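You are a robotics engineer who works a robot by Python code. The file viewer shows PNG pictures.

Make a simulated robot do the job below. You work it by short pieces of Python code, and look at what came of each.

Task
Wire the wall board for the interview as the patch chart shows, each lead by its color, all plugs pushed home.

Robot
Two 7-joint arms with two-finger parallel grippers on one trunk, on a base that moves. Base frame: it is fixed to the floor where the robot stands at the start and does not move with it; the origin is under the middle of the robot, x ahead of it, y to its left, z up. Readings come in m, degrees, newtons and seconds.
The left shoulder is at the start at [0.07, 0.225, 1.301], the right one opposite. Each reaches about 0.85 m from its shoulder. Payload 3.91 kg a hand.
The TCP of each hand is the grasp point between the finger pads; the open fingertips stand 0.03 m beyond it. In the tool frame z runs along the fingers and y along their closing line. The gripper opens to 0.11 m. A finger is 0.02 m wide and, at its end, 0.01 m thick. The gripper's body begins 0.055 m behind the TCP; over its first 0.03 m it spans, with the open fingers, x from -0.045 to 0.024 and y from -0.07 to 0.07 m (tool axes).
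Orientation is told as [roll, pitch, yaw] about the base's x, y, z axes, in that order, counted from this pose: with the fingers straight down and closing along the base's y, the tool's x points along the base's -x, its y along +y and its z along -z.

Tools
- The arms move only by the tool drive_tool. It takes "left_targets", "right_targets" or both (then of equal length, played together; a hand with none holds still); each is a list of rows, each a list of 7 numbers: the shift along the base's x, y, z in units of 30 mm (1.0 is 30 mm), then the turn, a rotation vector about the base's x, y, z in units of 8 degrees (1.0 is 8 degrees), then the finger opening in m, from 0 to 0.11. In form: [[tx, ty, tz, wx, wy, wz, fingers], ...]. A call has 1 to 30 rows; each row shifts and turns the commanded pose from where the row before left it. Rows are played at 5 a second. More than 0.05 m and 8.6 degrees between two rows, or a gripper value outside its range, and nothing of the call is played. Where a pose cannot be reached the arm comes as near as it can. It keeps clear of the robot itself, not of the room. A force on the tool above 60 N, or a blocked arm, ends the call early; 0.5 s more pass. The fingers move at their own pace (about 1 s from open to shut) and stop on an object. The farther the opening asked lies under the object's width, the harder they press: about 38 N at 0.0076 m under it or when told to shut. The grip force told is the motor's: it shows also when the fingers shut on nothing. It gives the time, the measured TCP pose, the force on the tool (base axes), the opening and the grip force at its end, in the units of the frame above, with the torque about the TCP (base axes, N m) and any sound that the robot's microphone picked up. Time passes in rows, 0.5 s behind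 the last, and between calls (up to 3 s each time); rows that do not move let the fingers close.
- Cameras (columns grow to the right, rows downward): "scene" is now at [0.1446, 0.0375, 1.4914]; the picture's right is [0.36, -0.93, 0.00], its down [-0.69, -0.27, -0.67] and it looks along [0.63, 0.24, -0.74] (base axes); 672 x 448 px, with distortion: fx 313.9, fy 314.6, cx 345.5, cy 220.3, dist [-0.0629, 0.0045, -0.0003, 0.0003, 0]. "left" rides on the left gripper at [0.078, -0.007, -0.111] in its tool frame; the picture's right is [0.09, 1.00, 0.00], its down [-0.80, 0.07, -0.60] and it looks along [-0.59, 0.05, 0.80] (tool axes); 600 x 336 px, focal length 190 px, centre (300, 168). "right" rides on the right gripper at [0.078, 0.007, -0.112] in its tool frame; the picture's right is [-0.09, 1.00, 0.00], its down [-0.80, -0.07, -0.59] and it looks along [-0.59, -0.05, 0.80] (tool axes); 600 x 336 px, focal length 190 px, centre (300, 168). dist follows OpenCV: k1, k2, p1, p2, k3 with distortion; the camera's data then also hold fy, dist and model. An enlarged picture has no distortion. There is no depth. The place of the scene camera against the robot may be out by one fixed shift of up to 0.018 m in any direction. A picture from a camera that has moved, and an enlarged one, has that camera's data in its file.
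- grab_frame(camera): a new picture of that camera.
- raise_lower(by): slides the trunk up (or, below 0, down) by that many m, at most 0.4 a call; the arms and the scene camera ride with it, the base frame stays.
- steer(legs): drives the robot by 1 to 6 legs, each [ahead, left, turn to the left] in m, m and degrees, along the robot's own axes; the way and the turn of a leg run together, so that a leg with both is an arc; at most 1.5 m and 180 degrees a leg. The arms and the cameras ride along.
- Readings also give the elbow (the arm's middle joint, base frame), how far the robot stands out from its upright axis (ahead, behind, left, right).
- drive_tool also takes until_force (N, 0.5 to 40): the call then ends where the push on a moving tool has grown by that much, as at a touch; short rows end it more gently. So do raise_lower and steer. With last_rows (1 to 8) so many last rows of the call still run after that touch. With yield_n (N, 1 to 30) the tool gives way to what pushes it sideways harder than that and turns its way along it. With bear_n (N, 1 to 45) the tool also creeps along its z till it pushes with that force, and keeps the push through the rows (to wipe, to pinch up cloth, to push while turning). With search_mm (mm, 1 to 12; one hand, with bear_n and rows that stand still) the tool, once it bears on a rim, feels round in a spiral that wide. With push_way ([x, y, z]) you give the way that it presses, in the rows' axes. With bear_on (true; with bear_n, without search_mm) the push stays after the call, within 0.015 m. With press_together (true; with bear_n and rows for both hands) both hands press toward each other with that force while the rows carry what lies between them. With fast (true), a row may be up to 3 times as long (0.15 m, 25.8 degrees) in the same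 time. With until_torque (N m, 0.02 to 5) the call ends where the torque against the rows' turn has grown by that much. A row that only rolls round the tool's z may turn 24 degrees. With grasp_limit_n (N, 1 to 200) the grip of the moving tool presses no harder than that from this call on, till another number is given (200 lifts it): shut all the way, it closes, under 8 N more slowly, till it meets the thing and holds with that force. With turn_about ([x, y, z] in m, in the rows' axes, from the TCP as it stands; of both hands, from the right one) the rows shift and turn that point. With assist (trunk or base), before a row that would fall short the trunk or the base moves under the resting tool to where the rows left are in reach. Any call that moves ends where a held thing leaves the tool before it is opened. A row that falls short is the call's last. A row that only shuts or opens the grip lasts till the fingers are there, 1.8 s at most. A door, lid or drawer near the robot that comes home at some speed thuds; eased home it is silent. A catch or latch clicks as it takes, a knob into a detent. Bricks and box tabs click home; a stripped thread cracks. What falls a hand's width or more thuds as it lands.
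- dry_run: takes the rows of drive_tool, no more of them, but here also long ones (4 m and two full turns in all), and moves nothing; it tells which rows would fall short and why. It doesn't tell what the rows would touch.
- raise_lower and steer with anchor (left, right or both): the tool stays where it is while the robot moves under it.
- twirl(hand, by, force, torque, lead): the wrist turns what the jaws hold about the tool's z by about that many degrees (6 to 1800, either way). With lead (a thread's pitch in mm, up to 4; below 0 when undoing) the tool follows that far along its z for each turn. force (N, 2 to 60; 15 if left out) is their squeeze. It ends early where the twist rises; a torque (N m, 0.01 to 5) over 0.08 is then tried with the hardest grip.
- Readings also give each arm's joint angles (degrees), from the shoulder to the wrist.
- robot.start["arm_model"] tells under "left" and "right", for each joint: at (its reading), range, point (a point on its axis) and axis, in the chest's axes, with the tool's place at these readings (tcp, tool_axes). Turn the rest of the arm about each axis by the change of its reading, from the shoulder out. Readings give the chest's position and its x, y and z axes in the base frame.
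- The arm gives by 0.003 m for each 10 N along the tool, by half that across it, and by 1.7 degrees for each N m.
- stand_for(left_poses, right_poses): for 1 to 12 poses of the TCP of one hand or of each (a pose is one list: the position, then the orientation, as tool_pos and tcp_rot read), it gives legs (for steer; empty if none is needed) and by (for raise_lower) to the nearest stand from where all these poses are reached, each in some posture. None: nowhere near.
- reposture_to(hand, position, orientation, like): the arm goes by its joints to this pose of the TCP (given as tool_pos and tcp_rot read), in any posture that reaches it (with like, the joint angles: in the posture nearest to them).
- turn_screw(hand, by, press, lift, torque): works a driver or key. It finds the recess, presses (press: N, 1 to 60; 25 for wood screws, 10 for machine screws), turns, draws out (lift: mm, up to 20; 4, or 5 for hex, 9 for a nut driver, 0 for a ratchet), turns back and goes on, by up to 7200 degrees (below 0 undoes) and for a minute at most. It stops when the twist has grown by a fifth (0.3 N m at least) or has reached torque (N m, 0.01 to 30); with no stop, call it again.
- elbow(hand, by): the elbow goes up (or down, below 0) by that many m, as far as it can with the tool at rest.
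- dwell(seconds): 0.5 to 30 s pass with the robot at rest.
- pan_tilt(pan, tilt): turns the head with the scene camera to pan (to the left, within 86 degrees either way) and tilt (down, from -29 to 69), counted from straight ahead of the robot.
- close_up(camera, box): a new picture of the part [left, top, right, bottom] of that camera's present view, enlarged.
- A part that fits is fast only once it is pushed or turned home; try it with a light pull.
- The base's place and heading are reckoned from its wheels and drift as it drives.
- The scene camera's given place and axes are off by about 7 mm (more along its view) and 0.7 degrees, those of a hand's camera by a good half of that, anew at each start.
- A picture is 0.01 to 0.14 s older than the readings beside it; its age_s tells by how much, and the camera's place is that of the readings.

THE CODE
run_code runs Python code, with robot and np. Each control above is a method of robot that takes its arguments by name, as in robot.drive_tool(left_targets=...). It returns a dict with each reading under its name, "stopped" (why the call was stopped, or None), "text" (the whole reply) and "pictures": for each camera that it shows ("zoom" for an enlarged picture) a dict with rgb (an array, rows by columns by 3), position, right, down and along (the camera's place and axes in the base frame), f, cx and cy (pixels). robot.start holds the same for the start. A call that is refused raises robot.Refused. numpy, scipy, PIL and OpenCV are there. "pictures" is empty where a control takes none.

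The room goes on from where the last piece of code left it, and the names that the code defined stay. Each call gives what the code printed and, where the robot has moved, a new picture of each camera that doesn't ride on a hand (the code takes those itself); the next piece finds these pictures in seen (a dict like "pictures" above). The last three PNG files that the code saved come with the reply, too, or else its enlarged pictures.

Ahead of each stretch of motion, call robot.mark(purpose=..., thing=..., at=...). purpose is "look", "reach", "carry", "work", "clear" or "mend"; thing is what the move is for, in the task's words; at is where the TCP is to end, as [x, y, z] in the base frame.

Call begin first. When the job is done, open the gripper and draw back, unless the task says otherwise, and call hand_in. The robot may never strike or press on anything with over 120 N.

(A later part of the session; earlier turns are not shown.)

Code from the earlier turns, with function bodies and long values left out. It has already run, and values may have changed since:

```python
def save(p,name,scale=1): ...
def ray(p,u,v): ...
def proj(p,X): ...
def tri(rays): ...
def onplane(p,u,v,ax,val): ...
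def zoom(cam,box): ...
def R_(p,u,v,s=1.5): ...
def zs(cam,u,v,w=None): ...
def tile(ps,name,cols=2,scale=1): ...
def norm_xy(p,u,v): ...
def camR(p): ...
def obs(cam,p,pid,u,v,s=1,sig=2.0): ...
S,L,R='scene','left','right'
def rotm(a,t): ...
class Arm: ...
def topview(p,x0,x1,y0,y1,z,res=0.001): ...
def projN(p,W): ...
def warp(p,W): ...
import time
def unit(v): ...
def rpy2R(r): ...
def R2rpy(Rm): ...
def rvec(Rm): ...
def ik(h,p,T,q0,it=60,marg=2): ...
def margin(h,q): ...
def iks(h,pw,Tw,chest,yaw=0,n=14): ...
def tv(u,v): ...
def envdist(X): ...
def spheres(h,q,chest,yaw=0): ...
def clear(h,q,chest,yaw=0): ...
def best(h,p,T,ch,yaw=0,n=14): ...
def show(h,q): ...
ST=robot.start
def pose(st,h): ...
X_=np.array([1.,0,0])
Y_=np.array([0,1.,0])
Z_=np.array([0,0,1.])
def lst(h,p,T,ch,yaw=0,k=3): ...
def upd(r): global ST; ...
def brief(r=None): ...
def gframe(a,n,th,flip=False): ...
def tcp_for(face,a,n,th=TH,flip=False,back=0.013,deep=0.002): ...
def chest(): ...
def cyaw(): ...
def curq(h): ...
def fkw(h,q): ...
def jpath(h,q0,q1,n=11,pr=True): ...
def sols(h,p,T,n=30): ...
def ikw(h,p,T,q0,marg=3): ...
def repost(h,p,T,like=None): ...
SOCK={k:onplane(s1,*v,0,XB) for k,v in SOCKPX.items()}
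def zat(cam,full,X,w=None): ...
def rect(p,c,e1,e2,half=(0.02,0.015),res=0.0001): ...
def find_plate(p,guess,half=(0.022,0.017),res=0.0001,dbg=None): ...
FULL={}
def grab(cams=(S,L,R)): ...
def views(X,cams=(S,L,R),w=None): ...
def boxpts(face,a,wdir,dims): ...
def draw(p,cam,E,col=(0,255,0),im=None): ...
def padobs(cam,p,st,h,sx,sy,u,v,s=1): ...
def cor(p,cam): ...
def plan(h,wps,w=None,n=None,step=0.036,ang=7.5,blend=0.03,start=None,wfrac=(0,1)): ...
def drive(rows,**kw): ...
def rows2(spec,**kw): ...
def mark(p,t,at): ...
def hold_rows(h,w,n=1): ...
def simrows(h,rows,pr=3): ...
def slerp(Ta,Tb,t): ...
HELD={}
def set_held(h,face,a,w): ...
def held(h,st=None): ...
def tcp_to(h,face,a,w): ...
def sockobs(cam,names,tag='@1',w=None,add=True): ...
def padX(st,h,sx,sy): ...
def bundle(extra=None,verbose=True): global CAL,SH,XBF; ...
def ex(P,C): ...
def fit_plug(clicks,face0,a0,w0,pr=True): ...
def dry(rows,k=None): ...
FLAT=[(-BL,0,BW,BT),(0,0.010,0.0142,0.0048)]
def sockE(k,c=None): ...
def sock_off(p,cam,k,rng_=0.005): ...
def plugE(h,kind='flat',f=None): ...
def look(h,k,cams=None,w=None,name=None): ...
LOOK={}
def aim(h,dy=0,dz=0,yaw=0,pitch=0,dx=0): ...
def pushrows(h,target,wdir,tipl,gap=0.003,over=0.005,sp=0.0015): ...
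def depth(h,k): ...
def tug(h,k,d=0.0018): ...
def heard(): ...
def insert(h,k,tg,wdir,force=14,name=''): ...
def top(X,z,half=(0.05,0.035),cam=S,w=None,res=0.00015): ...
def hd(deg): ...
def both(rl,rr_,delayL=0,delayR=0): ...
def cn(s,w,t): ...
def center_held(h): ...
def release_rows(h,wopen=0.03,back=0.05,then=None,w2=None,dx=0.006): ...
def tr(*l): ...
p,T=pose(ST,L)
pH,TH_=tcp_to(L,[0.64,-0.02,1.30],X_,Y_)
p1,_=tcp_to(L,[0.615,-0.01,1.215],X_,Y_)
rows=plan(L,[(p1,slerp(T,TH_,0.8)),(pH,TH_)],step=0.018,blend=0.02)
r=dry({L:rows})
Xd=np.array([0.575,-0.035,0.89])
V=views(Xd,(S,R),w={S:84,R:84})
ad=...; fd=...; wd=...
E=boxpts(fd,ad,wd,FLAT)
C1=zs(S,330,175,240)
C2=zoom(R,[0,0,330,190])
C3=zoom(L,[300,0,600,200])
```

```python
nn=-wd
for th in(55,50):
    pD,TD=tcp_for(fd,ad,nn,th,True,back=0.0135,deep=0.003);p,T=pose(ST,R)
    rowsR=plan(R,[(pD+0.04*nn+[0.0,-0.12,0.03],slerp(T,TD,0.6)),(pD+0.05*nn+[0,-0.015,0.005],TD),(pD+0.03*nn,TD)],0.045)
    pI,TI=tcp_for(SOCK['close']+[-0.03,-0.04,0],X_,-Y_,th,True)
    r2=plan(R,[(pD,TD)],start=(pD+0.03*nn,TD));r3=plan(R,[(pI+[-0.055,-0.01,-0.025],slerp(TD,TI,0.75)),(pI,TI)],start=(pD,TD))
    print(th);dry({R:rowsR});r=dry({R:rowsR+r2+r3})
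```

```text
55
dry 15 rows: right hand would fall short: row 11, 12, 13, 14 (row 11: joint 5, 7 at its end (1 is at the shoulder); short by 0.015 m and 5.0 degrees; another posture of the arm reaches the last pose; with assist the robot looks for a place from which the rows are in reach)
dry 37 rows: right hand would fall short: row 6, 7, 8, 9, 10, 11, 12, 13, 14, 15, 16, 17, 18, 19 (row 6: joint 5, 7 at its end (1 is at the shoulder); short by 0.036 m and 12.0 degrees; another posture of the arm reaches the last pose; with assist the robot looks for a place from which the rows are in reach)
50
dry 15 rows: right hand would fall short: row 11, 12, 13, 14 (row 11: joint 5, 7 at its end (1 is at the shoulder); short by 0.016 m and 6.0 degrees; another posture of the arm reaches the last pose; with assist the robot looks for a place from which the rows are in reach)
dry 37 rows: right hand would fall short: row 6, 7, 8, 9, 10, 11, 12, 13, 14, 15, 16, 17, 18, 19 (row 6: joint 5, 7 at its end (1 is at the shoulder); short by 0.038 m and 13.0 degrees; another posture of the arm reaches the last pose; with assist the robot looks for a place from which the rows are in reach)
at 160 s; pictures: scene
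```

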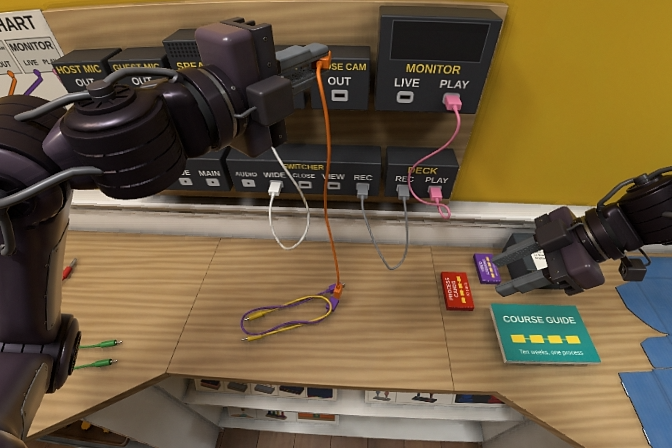

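```python
pD,TD=tcp_for(fd,ad,nn,55,True,back=0.0135,deep=0.003)
for d,q0 in((0.05,[35,12,-71,106,-3,-100,87]),(0.05,[25,12,-55,106,-35,-100,110])):
    pre=pD+d*nn;q,ok=ikw(R,pre,TD,q0);print(ok,show(R,q));md=9
    for t in np.linspace(0,1,21):
        p_,T_=fkw(R,curq(R)*(1-t)+q*t)
        pts=[p_+T_@[x,y,z] for x in(-0.01,0.01) for y in(-0.033,0.033) for z in(0.03,0)]+[p_+T_@[-0.045,y,-0.055] for y in(-0.07,0,0.07)]
        dd=min(np.linalg.norm((x-fd)[:2]) for x in pts);md=min(md,dd)
        if int(t*20)%2==0:print('  ',round(t,2),p_.round(3),T_[:,2].round(2),'to lead',round(dd,3),'env',round(clear(R,curq(R)*(1-t)+q*t,chest()),3),'xmax',round(max(x[0] for x in pts),3))
```

```text
True [35, 12, -76, 110, -2, -105, 92] m10
   0.0 [ 0.54  -0.309  1.038] [ 0.09  0.61 -0.79] to lead 0.254 env 0.137 xmax 0.61
   0.1 [ 0.576 -0.274  1.009] [ 0.21  0.59 -0.78] to lead 0.209 env 0.1 xmax 0.639
   0.2 [ 0.606 -0.235  0.985] [ 0.33  0.57 -0.76] to lead 0.165 env 0.072 xmax 0.661
   0.3 [ 0.629 -0.197  0.967] [ 0.45  0.53 -0.72] to lead 0.129 env 0.06 xmax 0.676
   0.4 [ 0.643 -0.16   0.953] [ 0.55  0.48 -0.69] to lead 0.081 env 0.058 xmax 0.688
   0.5 [ 0.648 -0.127  0.942] [ 0.63  0.41 -0.66] to lead 0.04 env 0.065 xmax 0.692
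   0.6 [ 0.643 -0.097  0.933] [ 0.69  0.32 -0.65] to lead 0.013 env 0.081 xmax 0.685
   0.7 [ 0.627 -0.072  0.925] [ 0.72  0.22 -0.66] to lead 0.029 env 0.106 xmax 0.665
   0.8 [ 0.601 -0.051  0.918] [ 0.71  0.1  -0.69] to lead 0.017 env 0.12 xmax 0.634
   0.9 [ 0.565 -0.033  0.913] [ 0.67 -0.01 -0.74] to lead 0.021 env 0.125 xmax 0.595
   1.0 [ 0.519 -0.019  0.912] [ 0.59 -0.12 -0.8 ] to lead 0.051 env 0.142 xmax 0.552
True [26, 7, -63, 108, -36, -107, 111] m8
   0.0 [ 0.54  -0.309  1.038] [ 0.09  0.61 -0.79] to lead 0.254 env 0.137 xmax 0.61
   0.1 [ 0.568 -0.279  1.003] [ 0.18  0.57 -0.8 ] to lead 0.215 env 0.106 xmax 0.635
   0.2 [ 0.591 -0.246  0.973] [ 0.27  0.53 -0.81] to lead 0.176 env 0.083 xmax 0.653
   0.3 [ 0.607 -0.211  0.947] [ 0.36  0.48 -0.8 ] to lead 0.139 env 0.072 xmax 0.664
   0.4 [ 0.616 -0.176  0.926] [ 0.44  0.42 -0.79] to lead 0.094 env 0.073 xmax 0.667
   0.5 [ 0.618 -0.142  0.911] [ 0.51  0.36 -0.78] to lead 0.052 env 0.082 xmax 0.66
   0.6 [ 0.612 -0.111  0.9  ] [ 0.57  0.28 -0.77] to lead 0.014 env 0.1 xmax 0.652
   0.7 [ 0.599 -0.082  0.895] [ 0.61  0.19 -0.77] to lead 0.019 env 0.113 xmax 0.635
   0.8 [ 0.579 -0.057  0.895] [ 0.62  0.1  -0.77] to lead 0.011 env 0.114 xmax 0.61
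   0.9 [ 0.552 -0.036  0.901] [ 0.62 -0.01 -0.78] to lead 0.03 env 0.123 xmax 0.58
   1.0 [ 0.519 -0.019  0.912] [ 0.59 -0.12 -0.8 ] to lead 0.051 env 0.142 xmax 0.552
at 160 s; pictures: none, as the robot has not moved
```

```python
def dryq(rows):
    import io,contextlib
    with contextlib.redirect_stdout(io.StringIO()): r=dry(rows)
    return 'every row' in r['text'],r['text']
p,T=pose(ST,R);t0=time.time();good=[]
for th in(55,50):
  pD,TD=tcp_for(fd,ad,nn,th,True,back=0.0135,deep=0.003)
  for th1 in(40,30,20):
    for n1 in(215,190):
      for y1,z1 in((-0.17,0.92),(-0.12,0.9)):
        p1,T1=tcp_for([0.56,y1,z1],-Z_,hd(n1),th1,True)
        rowsR=plan(R,[(p1,T1),(pD+0.05*nn+[0,-0.015,0.0],slerp(T1,TD,0.9)),(pD+0.03*nn,TD)],0.045)
        ok,tx=dryq({R:rowsR});print(th,th1,n1,y1,len(rowsR),tx[:90])
print(time.time()-t0)
```

```text
55 40 215 -0.17 15 every row is in reach
55 40 215 -0.12 15 every row is in reach
55 40 190 -0.17 16 every row is in reach
55 40 190 -0.12 15 every row is in reach
55 30 215 -0.17 16 every row is in reach
55 30 215 -0.12 16 every row is in reach
55 30 190 -0.17 16 every row is in reach
55 30 190 -0.12 16 every row is in reach
55 20 215 -0.17 17 every row is in reach
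55 20 215 -0.12 17 every row is in reach
55 20 190 -0.17 18 right hand would fall short: row 14, 15, 16, 17 (row 14: the arm would meet the robot's bo
55 20 190 -0.12 18 right hand would fall short: row 14, 15, 16, 17 (row 14: the arm would meet the robot's bo
50 40 215 -0.17 15 every row is in reach
50 40 215 -0.12 15 every row is in reach
50 40 190 -0.17 16 every row is in reach
50 40 190 -0.12 15 every row is in reach
50 30 215 -0.17 16 every row is in reach
50 30 215 -0.12 16 every row is in reach
50 30 190 -0.17 16 every row is in reach
50 30 190 -0.12 16 every row is in reach
50 20 215 -0.17 17 every row is in reach
50 20 215 -0.12 17 every row is in reach
50 20 190 -0.17 17 right hand would fall short: row 13, 14, 15, 16 (row 13: the arm would meet the robot's bo
50 20 190 -0.12 17 right hand would fall short: row 14, 15, 16 (row 14: the arm would meet the robot's body; 
8.458442687988281
at 160 s; pictures: scene
```

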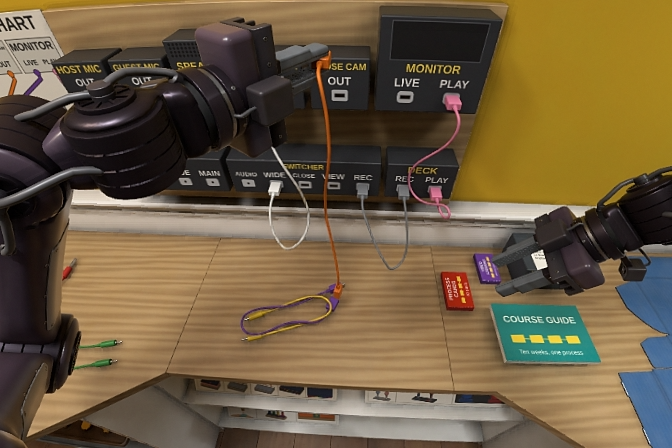

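```python
pD,TD=tcp_for(fd,ad,nn,55,True,back=0.0135,deep=0.003)
p1,T1=tcp_for([0.555,-0.15,0.91],-Z_,hd(210),40,True)
rowsR=plan(R,[(p1,T1),(pD+0.055*nn+[0,-0.015,0.0],slerp(T1,TD,0.9)),(pD+0.03*nn,TD)],0.045)
pI,TI=tcp_for(SOCK['close']+[-0.03,-0.04,0],X_,-Y_,55,True)
r2=plan(R,[(pD,TD)],start=(pD+0.03*nn,TD));r3=plan(R,[(pI+[-0.055,-0.01,-0.025],slerp(TD,TI,0.75)),(pI,TI)],start=(pD,TD))
ok,tx=dryq({R:rowsR});print(tx);ok2,tx=dryq({R:rowsR+r2+r3});print(tx)
if ok:
    mark('reach',"orange lead's second plug",pD);drive({R:rowsR});brief()
    grab();V=views(fd-0.01*ad,(S,R),w={S:60,R:100});tile([draw(V[c],c,E) for c in V]+[FULL[R]],'a.png')
```

```text
every row is in reach
right hand would fall short: row 18, 19 (row 18: joint 3 at its end (1 is at the shoulder); short by 0.024 m and 13.0 degrees; another posture of the arm reaches the last pose; with assist the robot looks for a place from which the rows are in reach)
t 164.0 stopped None base [0.1167, -0.0792, -0.1] chest [0.1202, -0.0759, 1.2319]
  left [0.6045, 0.0003, 1.3011] [89.9, -0.1, -125.5] F [0.2, 0.0, -0.9] w 0.0107 37.8 q [42, 37, -9, 138, -59, -37, 2]
  right [0.5381, -0.0243, 0.9137] [2.7, -36.9, -16.2] F [0.5, -0.2, -0.7] w 0.0448 0.1 q [32, 12, -70, 109, -11, -104, 94]
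  > right joints allow a turn about the tool's z of: [130.0, -70.0]
at 164 s; pictures: scene, a.png
```

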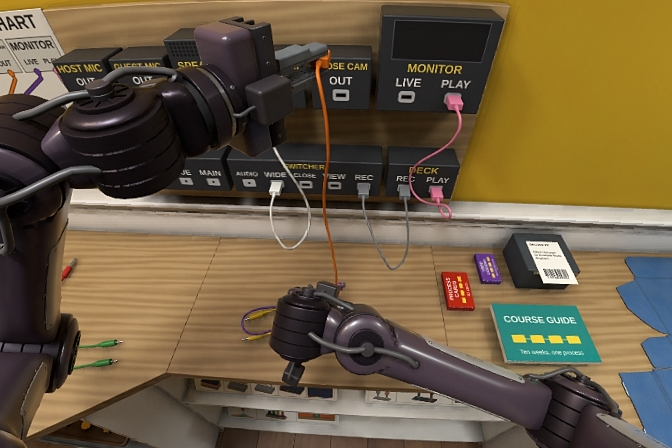

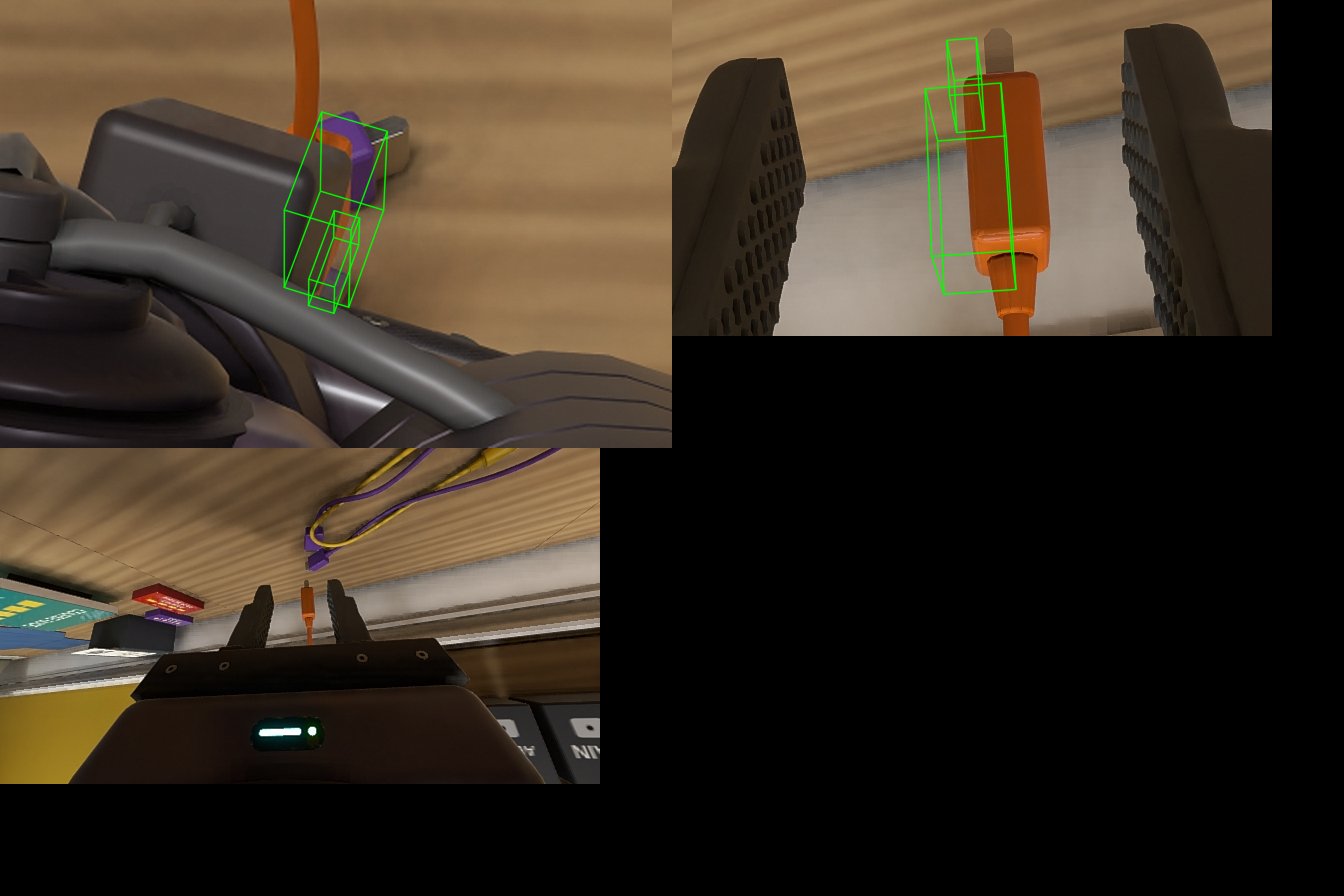

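```python
fd,ad,wd=fit_plug([(S,V[S],cn('r',1,1),354,140),(S,V[S],cn('f',1,1),351,215),
  (R,V[R],cn('f',-1,1),292,74),(R,V[R],cn('f',-1,-1),367,70),(R,V[R],cn('r',-1,1),298,234),(R,V[R],cn('r',-1,-1),378,231),(R,V[R],cn('r',1,1),304,275),(R,V[R],cn('r',1,-1),376,272)],fd,ad,wd)
E=boxpts(fd,ad,wd,FLAT);ims=[draw(V[c],c,E) for c in V]
nn=-wd;pD,TD=tcp_for(fd,ad,nn,55,True,back=0.0135,deep=0.003)
rows=plan(R,[(pD,TD)],0.03,step=0.015)+hold_rows(R,0.0);ok,tx=dryq({R:rows});print(tx,np.degrees(np.linalg.norm(rvec(TD@pose(ST,R)[1].T))))
if ok and np.degrees(np.linalg.norm(rvec(TD@pose(ST,R)[1].T)))<12:
    drive({R:rows});brief();set_held(R,fd,ad,nn);center_held(R);print(HELD[R])
    grab();V=views(fd-0.01*ad,(R,),w={R:100});ims.append(draw(V[R],R,plugE(R)))
tile(ims,'a.png')
```

```text
face [ 0.5827 -0.0278  0.8751] a [ 0.0575  0.0301 -0.9979] w [ 0.9542 -0.2958  0.0461] rms px 1.6
every row is in reach 2.6899052228967766
t 166.7 stopped None base [0.1167, -0.0792, -0.1] chest [0.1204, -0.0758, 1.2319]
  left [0.6045, 0.0004, 1.301] [89.9, -0.1, -125.5] F [0.5, 0.4, -0.6] w 0.0107 37.9 q [42, 37, -9, 138, -59, -37, 2]
  right [0.5672, -0.0245, 0.9131] [3.4, -37.7, -19.2] F [-0.6, 0.5, -1.1] w 0.0107 38.3 q [34, 10, -69, 105, -10, -102, 94]
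  > right joints allow a turn about the tool's z of: [130.0, -70.0]
(array([ 0.0108, -0.    ,  0.0397]), array([ 0.5751, -0.    ,  0.8181]), array([ 0.8181, -0.    , -0.5751]))
at 167 s; pictures: scene, a.png
```

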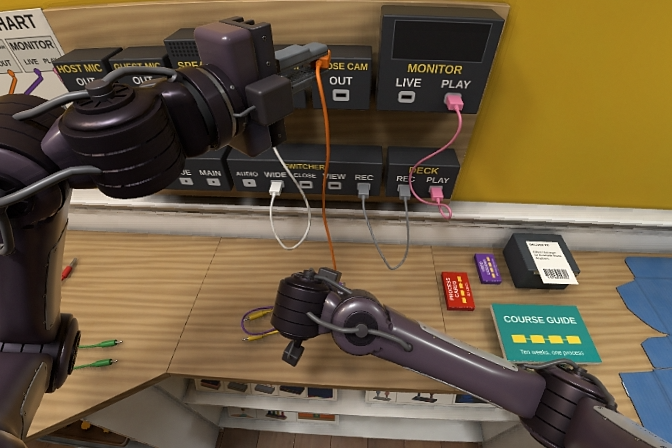

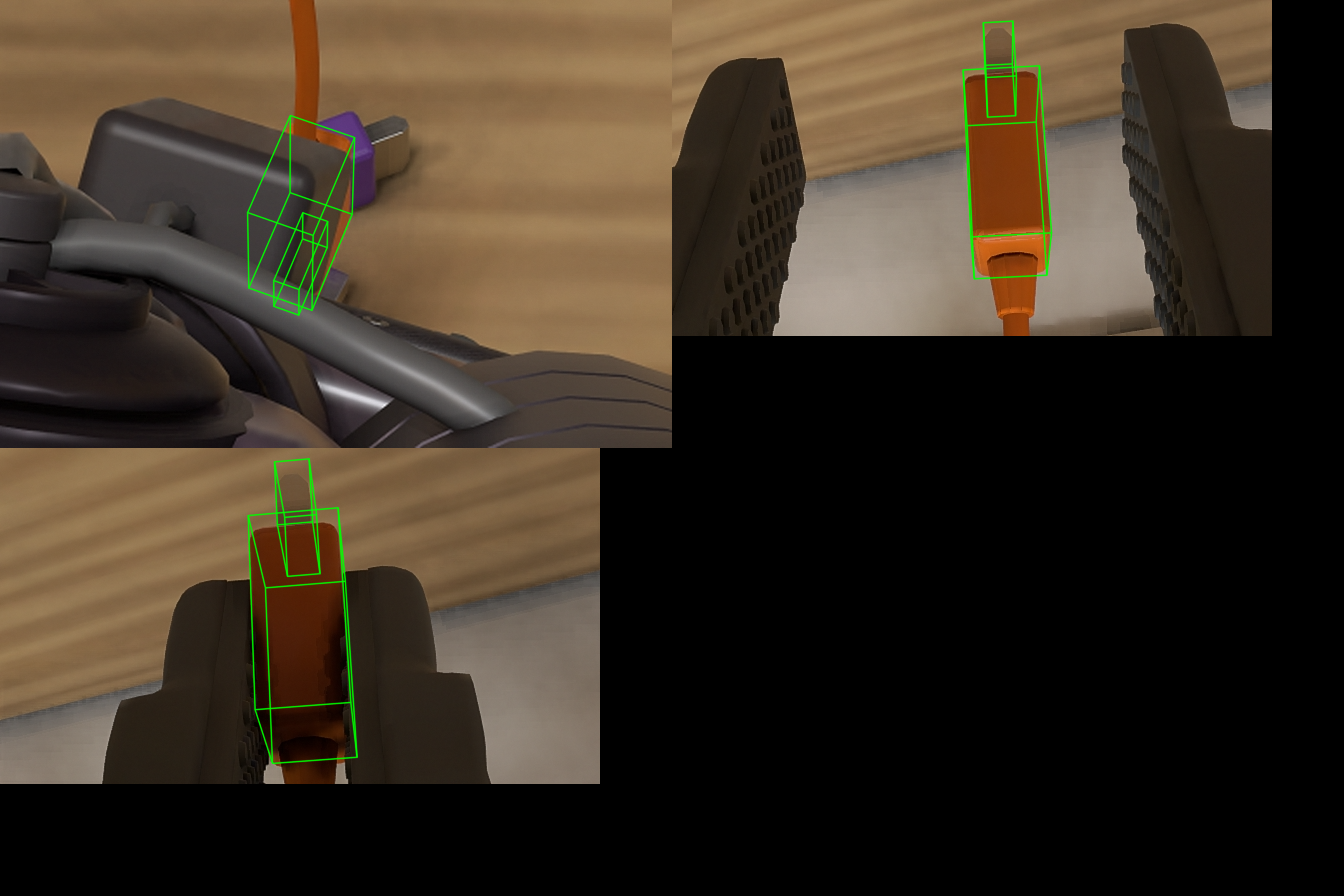

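```python
def jway(h,pE,TE,q0,k=4,bow=(0,0,0)):
    q1,ok=ikw(h,pE,TE,q0);p0=pose(ST,h)[0];W=[]
    for t in np.arange(1,k)/k:
        W.append((p0+(pE-p0)*t+np.array(bow)*np.sin(np.pi*t),fkw(h,curq(h)*(1-t)+q1*t)[1]))
    return W+[(pE,TE)]
pLa,TLa=tcp_to(L,SOCK['ccam']+[-0.024,0,0],X_,Y_)
pRa,TRa=tcp_to(R,[0.635,-0.01,1.0338],X_,-Y_)
WR=jway(R,pRa,TRa,[45,24,-80,99,28,-25,-47],bow=(-0.01,-0.02,0))
rows=rows2({L:([(pLa+[-0.04,0.0,0.02],TLa),(pLa,TLa)],),R:(WR,)})
ok,tx=dryq(rows);print(tx);simrows(R,rows[R],4)
if ok:
    mark('carry','orange lead',pLa);drive(rows);brief()
    grab();tile(look(L,'ccam')+[FULL[R],zs(S,310,175,240)],'a.png')
```

```text
every row is in reach
   0 True [ 0.567 -0.026  0.916] [34, 11, -68, 105, -11, -101, 92] m14 clear 0.137
   4 True [ 0.567 -0.037  0.941] [31, 19, -62, 116, -22, -88, 74] m26 clear 0.143
   8 True [ 0.571 -0.043  0.966] [49, 33, -76, 123, -25, -72, 69] m21 clear 0.155
   12 True [ 0.578 -0.041  0.991] [86, 34, -119, 126, 13, -62, 45] m18 clear 0.159
   16 True [ 0.587 -0.033  1.015] [98, 19, -144, 121, 57, -59, 5] m3 clear 0.162
   20 True [ 0.596 -0.024  1.034] [91, 17, -144, 115, 74, -49, -30] m3 clear 0.156
right least clearance [0.137 0.   ] least margin 3 end [91, 17, -144, 115, 74, -49, -30] m3
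t 172.0 stopped None base [0.1167, -0.0792, -0.1] chest [0.1198, -0.0769, 1.2304]
  left [0.6676, -0.0172, 1.2136] [90.2, 0.3, -125.0] F [-0.2, -0.3, 0.4] w 0.0107 38.0 q [25, 31, -17, 128, -31, -34, -33]
  right [0.5962, -0.0262, 1.0339] [-90.0, -0.1, 125.2] F [-0.1, -0.3, 1.2] w 0.0108 37.7 q [83, 26, -134, 117, 68, -43, -36]
  > left joints allow a turn about the tool's z of: [160.0, -150.0]
  > right joints allow a turn about the tool's z of: [270.0, -140.0]
scene ccam socket shift mm [-0.  -0.1 -0. ] score 0.43 tip px [346. 220.] face px [343. 251.]
left ccam socket shift mm [-0.  -1.6 -0.4] score 0.59 tip px [297. 157.] face px [294. 216.]
at 172 s; pictures: scene, a.png
```

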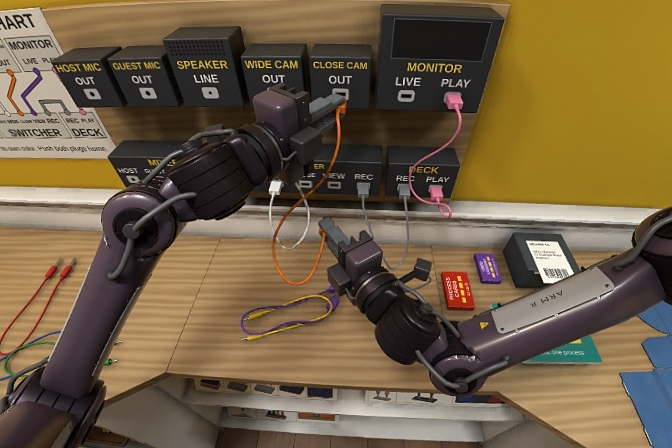

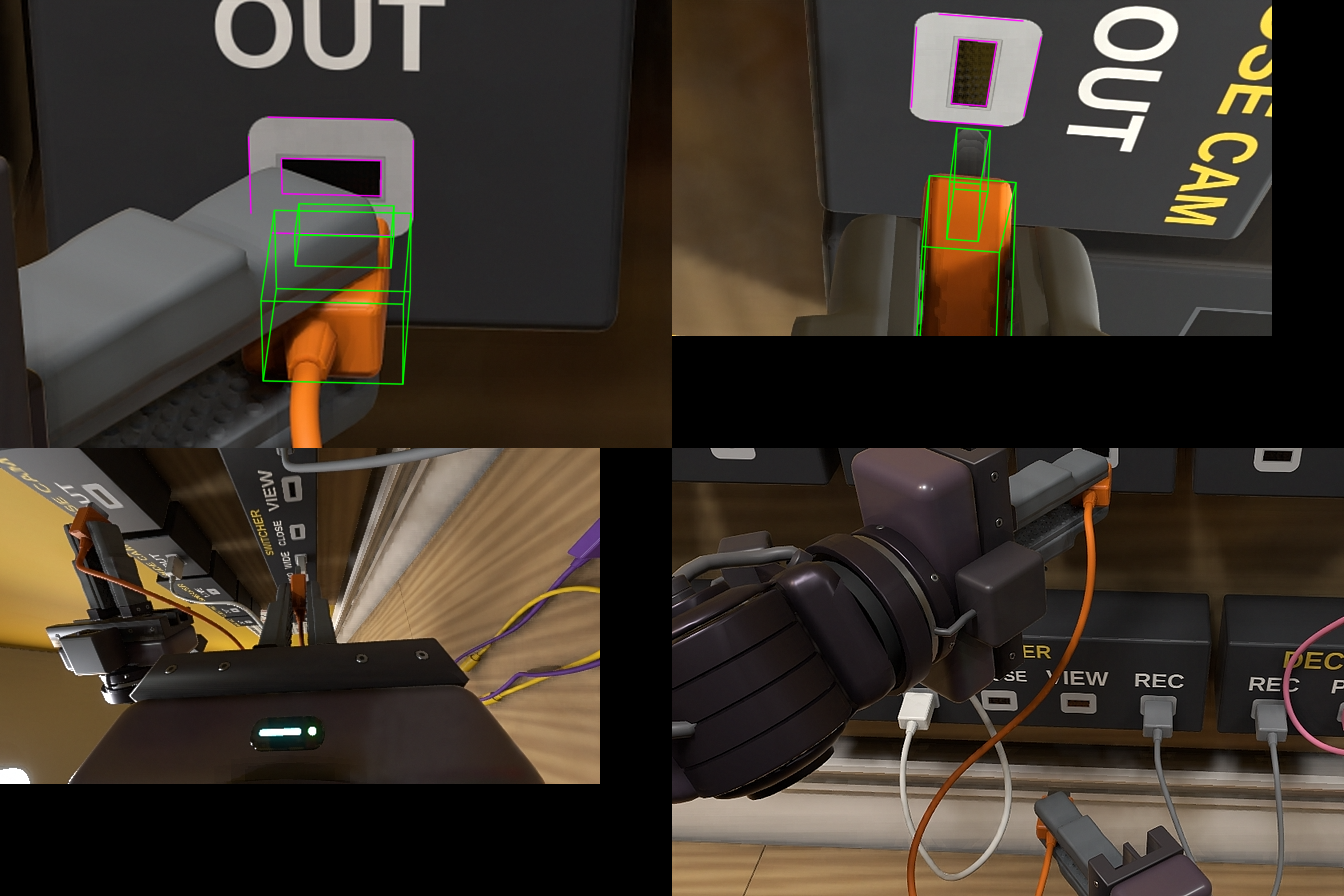

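```python
tg=aim(L,dy=0.003,dz=-0.0006,dx=0.0015)
ok=insert(L,'ccam',tg,Y_,name='orange');print(ok)
grab();look(L,'ccam');tile([LOOK[L][0][S],LOOK[L][0][L],zoom(R,[130,60,390,205]),zs(S,310,215,150)],'a.png')
```

```text
stopped in row 17 (left hand): the force on the tool changed by as much as was asked; the commanded pose now lies on the row's line, as far along as the tool got ['heard: snap']
face-socket mm [ 1.   1.1 -1. ] F [-4.1, 0.5, 0.5] M [-0.02, 0.01, 0.0]
face-socket mm [ 1.   1.  -1.1] F [4.9, -1.5, 0.8] M [0.01, -0.02, 0.04]
['left_mean force: [4.82, -1.56, 0.88]', 'right_mean force: [-0.27, -0.22, -0.35]']
True
scene ccam socket shift mm [-0.  -0.1 -0. ] score 0.18 tip px [344. 182.] face px [340. 210.]
left ccam socket shift mm [ 0.  -2.4  0.8] score 0.16 tip px [302.  73.] face px [299. 133.]
at 177 s; pictures: scene, a.png
```

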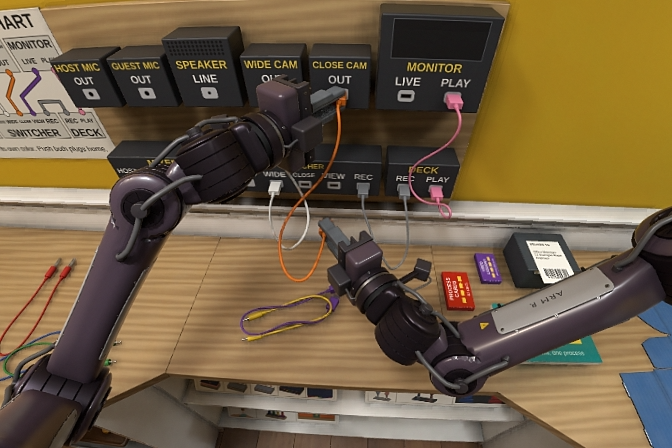

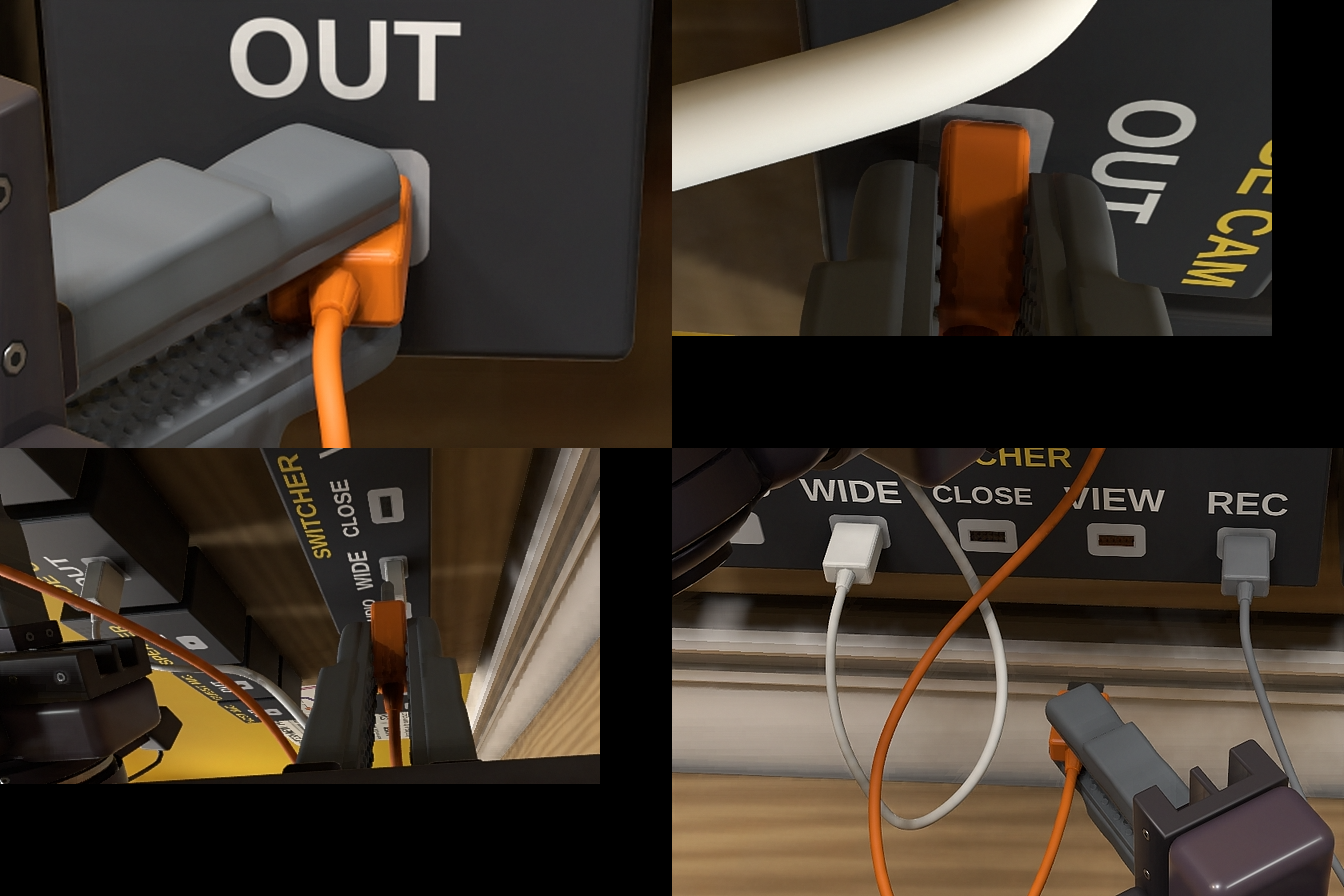

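```python
B1=zoom(R,[130,60,390,205]);B2=zs(S,310,215,150)
from scipy.interpolate import splprep,splev
def curve(pts,n=200):
    tck,_=splprep(np.array(pts,float).T,s=0,k=min(3,len(pts)-1));return np.array(splev(np.linspace(0,1,n),tck)).T
cw=curve([(235,30),(278,92),(313,152),(329,212),(323,282),(290,352),(243,377)])
for uv in[(255,228),(285,252),(304,276)]:
    r1=ray(cor(B1,R),*uv);c=[tri([r1,ray(cor(B2,S),*x)]) for x in cw];k=int(np.argmin([e[0] for X,e in c]));print(uv,c[k][0],round(c[k][1][0],4),cw[k].round())
co=curve([(428,5),(390,62),(318,140),(250,222),(207,320),(205,420)])
for uv in[(160,195),(240,250),(292,308)]:
    r1=ray(cor(B1,R),*uv);c=[tri([r1,ray(cor(B2,S),*x)]) for x in co];k=int(np.argmin([e[0] for X,e in c]));print('orange',uv,c[k][0],round(c[k][1][0],4),co[k].round())
for x in(0.60,0.62,0.64):print(x,[onplane(cor(B2,S),*uv,0,x).round(3) for uv in[(329,212),(323,282),(290,352),(243,377)]])
```

```text
(255, 228) [0.6261 0.0214 1.0971] 0.0001 [304. 134.]
(285, 252) [0.6108 0.0126 1.0803] 0.0001 [327. 200.]
(304, 276) [0.5997 0.0112 1.072 ] 0.0 [330. 238.]
orange (160, 195) [ 0.6306 -0.0076  1.1235] 0.0 [384.  70.]
orange (240, 250) [0.6148 0.0169 1.1013] 0.0001 [312. 147.]
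orange (292, 308) [0.5928 0.0372 1.0845] 0.0 [248. 225.]
0.6 [array([0.6  , 0.01 , 1.085]), array([0.6  , 0.016, 1.049]), array([0.6  , 0.032, 1.008]), array([0.6  , 0.053, 0.991])]
0.62 [array([0.62 , 0.015, 1.065]), array([0.62 , 0.02 , 1.027]), array([0.62 , 0.038, 0.983]), array([0.62 , 0.06 , 0.966])]
0.64 [array([0.64 , 0.019, 1.045]), array([0.64 , 0.025, 1.004]), array([0.64 , 0.044, 0.959]), array([0.64 , 0.066, 0.94 ])]
at 177 s; pictures: 490_zoom.png, 491_zoom.png
```

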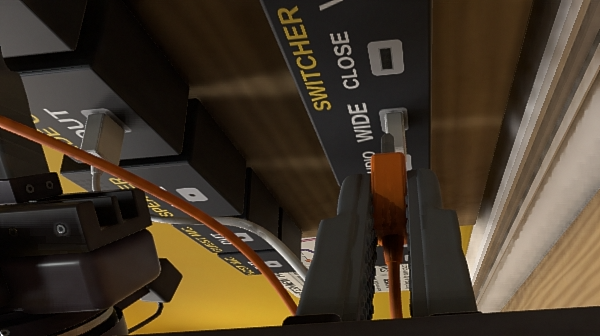

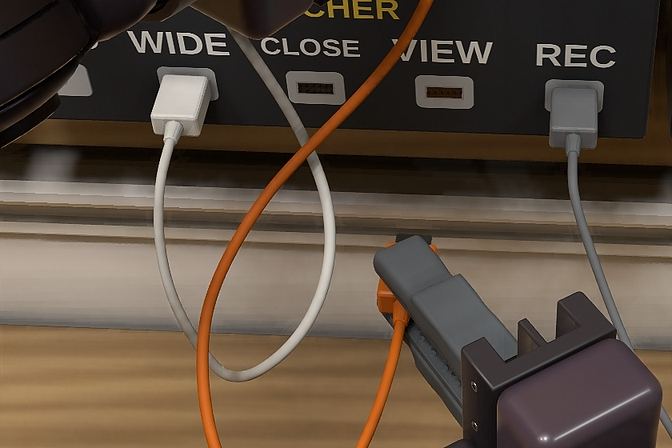

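```python
p,T=pose(ST,L)
pW,TW=tcp_for([0.56,0.17,1.06],hd(-45),unit([0.4,0.4,0.8]),55,True)
rl=release_rows(L,back=0.09,dx=0.01,then=[(np.array([0.55,0.14,1.19]),slerp(T,TW,0.45)),(pW,TW)],w2=0.036)
pRa,TRa=tcp_to(R,SOCK['close']+[-0.024,0,0],X_,-Y_)
rr_=plan(R,[(pRa+[-0.015,-0.04,0],TRa),(pRa,TRa)],step=0.02,blend=0.02)
rows=both(rl,rr_,delayR=6);ok,tx=dryq(rows);print(tx);simrows(L,rl,0)
if ok:
    mark('carry','orange lead',pRa);drive(rows);brief()
    grab();tile(look(R,'close')+[LOOK[R][0][S],zs(S,290,315,130)],'a.png')
```

```text
every row is in reach
left least clearance [0.059 0.   ] least margin 4 end [-26, 68, 38, 117, -64, 34, -90] m19
t 181.6 stopped None base [0.1167, -0.0792, -0.1] chest [0.1203, -0.0754, 1.2277]
  left [0.5398, 0.2019, 1.0753] [51.3, 41.7, 174.3] F [0.6, 0.1, -0.4] w 0.0361 0.0 q [-23, 67, 38, 118, -67, 33, -89]
  right [0.665, 0.0253, 1.0338] [-90.0, 0.0, 125.2] F [0.3, 0.1, 0.4] w 0.0108 38.2 q [77, 23, -118, 103, 47, -40, -25]
  > left joints allow a turn about the tool's z of: [80.0, -260.0]
  > right joints allow a turn about the tool's z of: [260.0, -170.0]
scene close socket shift mm [-0.  -0.3 -0. ] score 0.55 tip px [338. 211.] face px [331. 246.]
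right close socket shift mm [ 0.  -0.3  0.3] score 0.61 tip px [299. 149.] face px [302. 210.]
at 182 s; pictures: scene, a.png
```

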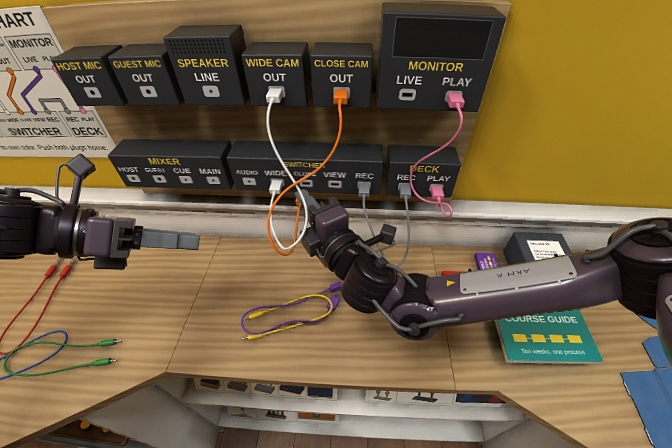

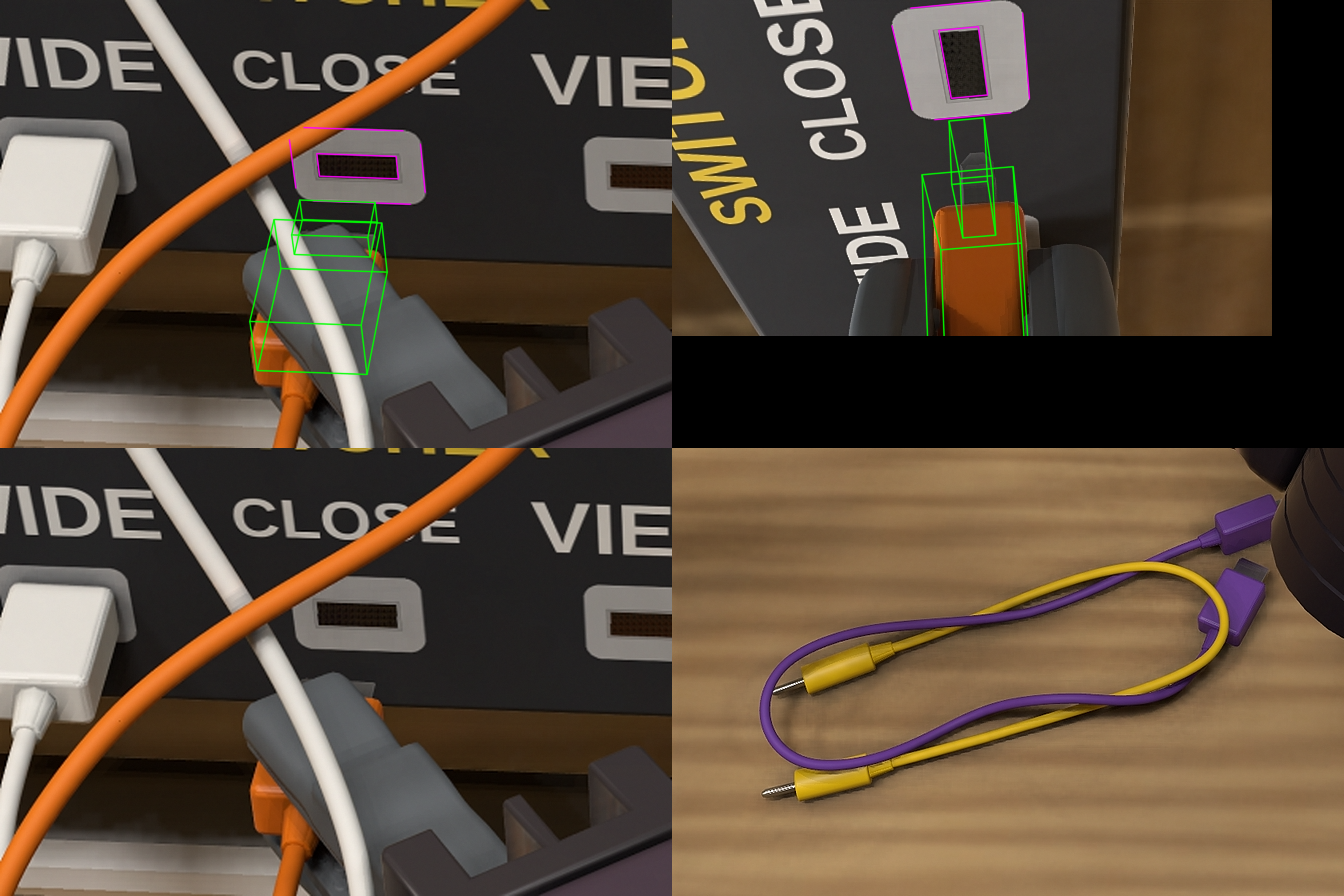

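```python
f,a_,w_=held(R);Z1=zat(S,FULL[S],f-0.018*X_,42);Z2=zat(R,FULL[R],f-0.015*X_,100)
f2=f+[-0.0045,-0.0003,-0.001]
tile([Z1,draw(Z1,S,boxpts(f2,a_,w_,FLAT)),Z2,draw(Z2,R,boxpts(f2,a_,w_,FLAT))],'a.png')
```

```text
at 182 s; pictures: a.png
```

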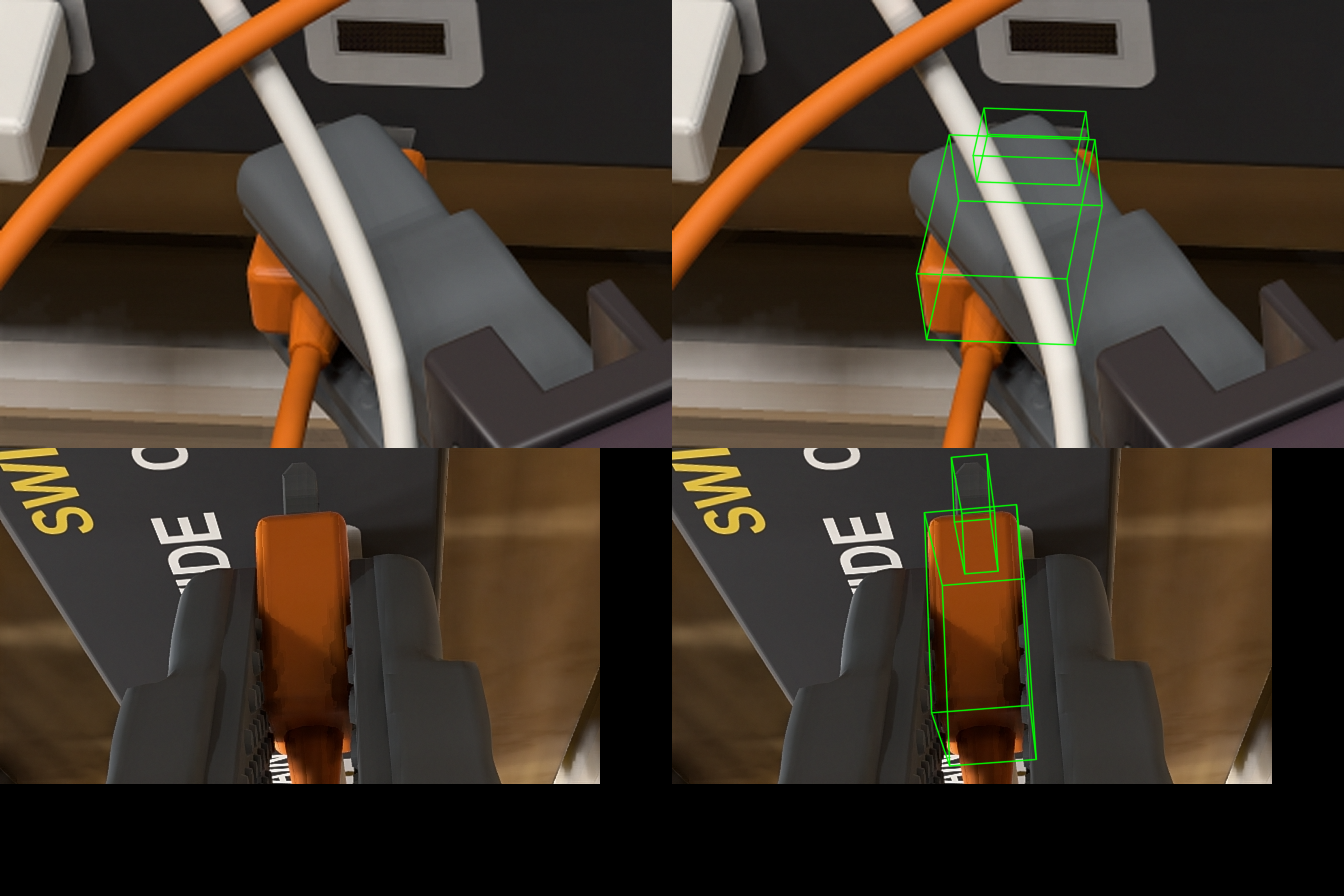

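```python
tg=aim(R,dy=-0.0007,dz=-0.001,dx=-0.0045,yaw=-0.8)
ok=insert(R,'close',tg,-Y_,name='orange');print(ok)
grab();look(R,'close');tile([LOOK[R][0][S],LOOK[R][0][R],zs(S,310,200,200),FULL[L]],'a.png')
```

```text
stopped in row 18 (right hand): the force on the tool changed by as much as was asked; the commanded pose now lies on the row's line, as far along as the tool got ['heard: snap']
face-socket mm [-0.9 -0.1  0.2] F [-3.6, -1.5, 0.5] M [0.03, -0.11, 0.1]
face-socket mm [-1.  -0.1  0.2] F [4.2, 2.8, -0.1] M [0.0, 0.02, 0.09]
['left_mean force: [-0.19, -0.19, 0.24]', 'right_mean force: [4.34, 2.22, -0.32]']
True
scene close socket shift mm [ 0.  -0.3  0.2] score 0.17 tip px [345. 175.] face px [338. 209.]
right close socket shift mm [ 0.  -0.1  1. ] score 0.23 tip px [296.  73.] face px [299. 137.]
at 187 s; pictures: scene, a.png
```

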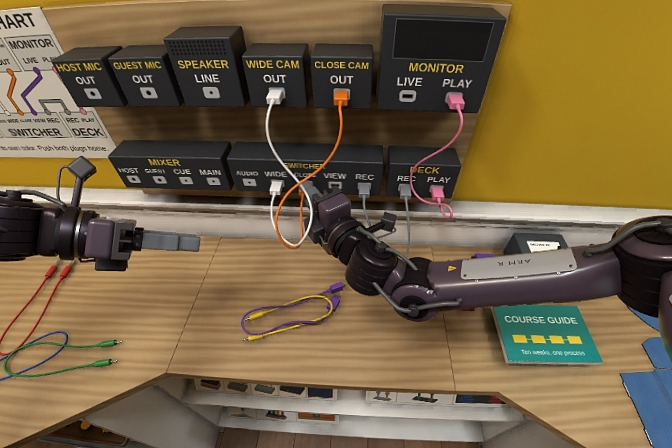

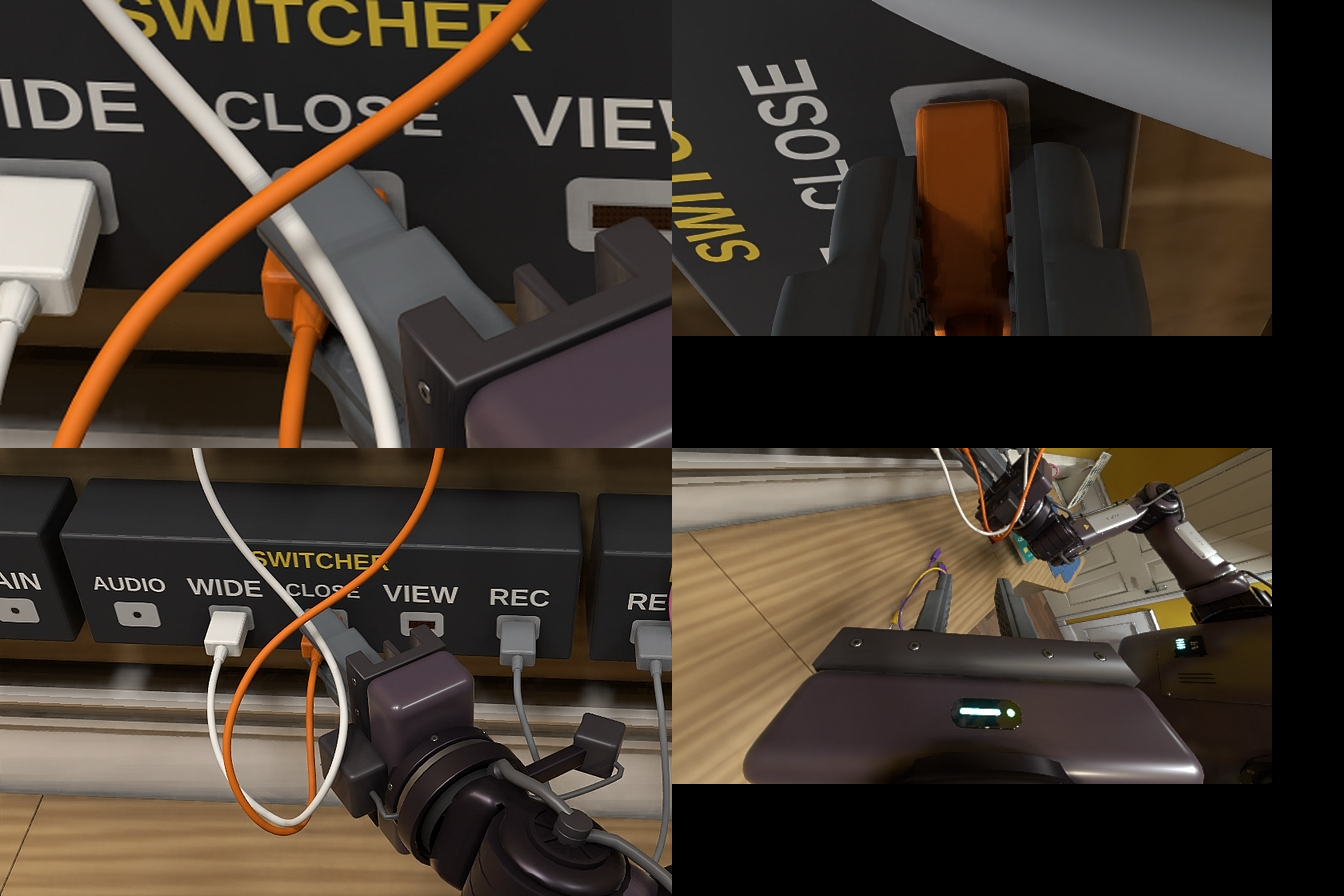

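```python
p,T=pose(ST,R)
rr_=release_rows(R,back=0.085,dx=0.0,then=[(np.array([0.565,-0.11,1.02]),T)])
ok,tx=dryq({R:rr_});print(tx)
if ok:
    mark('clear','orange lead',[0.565,-0.11,1.02]);drive({R:rr_});brief()
    grab();D1=zs(S,290,315,130);D2=zoom(L,[190,0,400,190]);D3=zs(S,300,210,150);D4=zoom(R,[230,0,600,200])
    tile([D1,D2,D3,D4],'a.png')
```

```text
every row is in reach
t 189.3 stopped None base [0.1167, -0.0792, -0.1] chest [0.1184, -0.0763, 1.2285]
  left [0.5396, 0.2026, 1.0739] [51.3, 41.7, 174.3] F [0.9, -0.3, 0.5] w 0.0361 0.1 q [-24, 67, 37, 118, -66, 33, -89]
  right [0.5635, -0.1103, 1.0185] [-89.8, 0.1, 126.0] F [0.4, -0.6, -0.3] w 0.0295 0.0 q [66, 52, -123, 128, 58, -22, -46]
  > right joints allow a turn about the tool's z of: [220.0, -130.0]
at 189 s; pictures: scene, a.png
```

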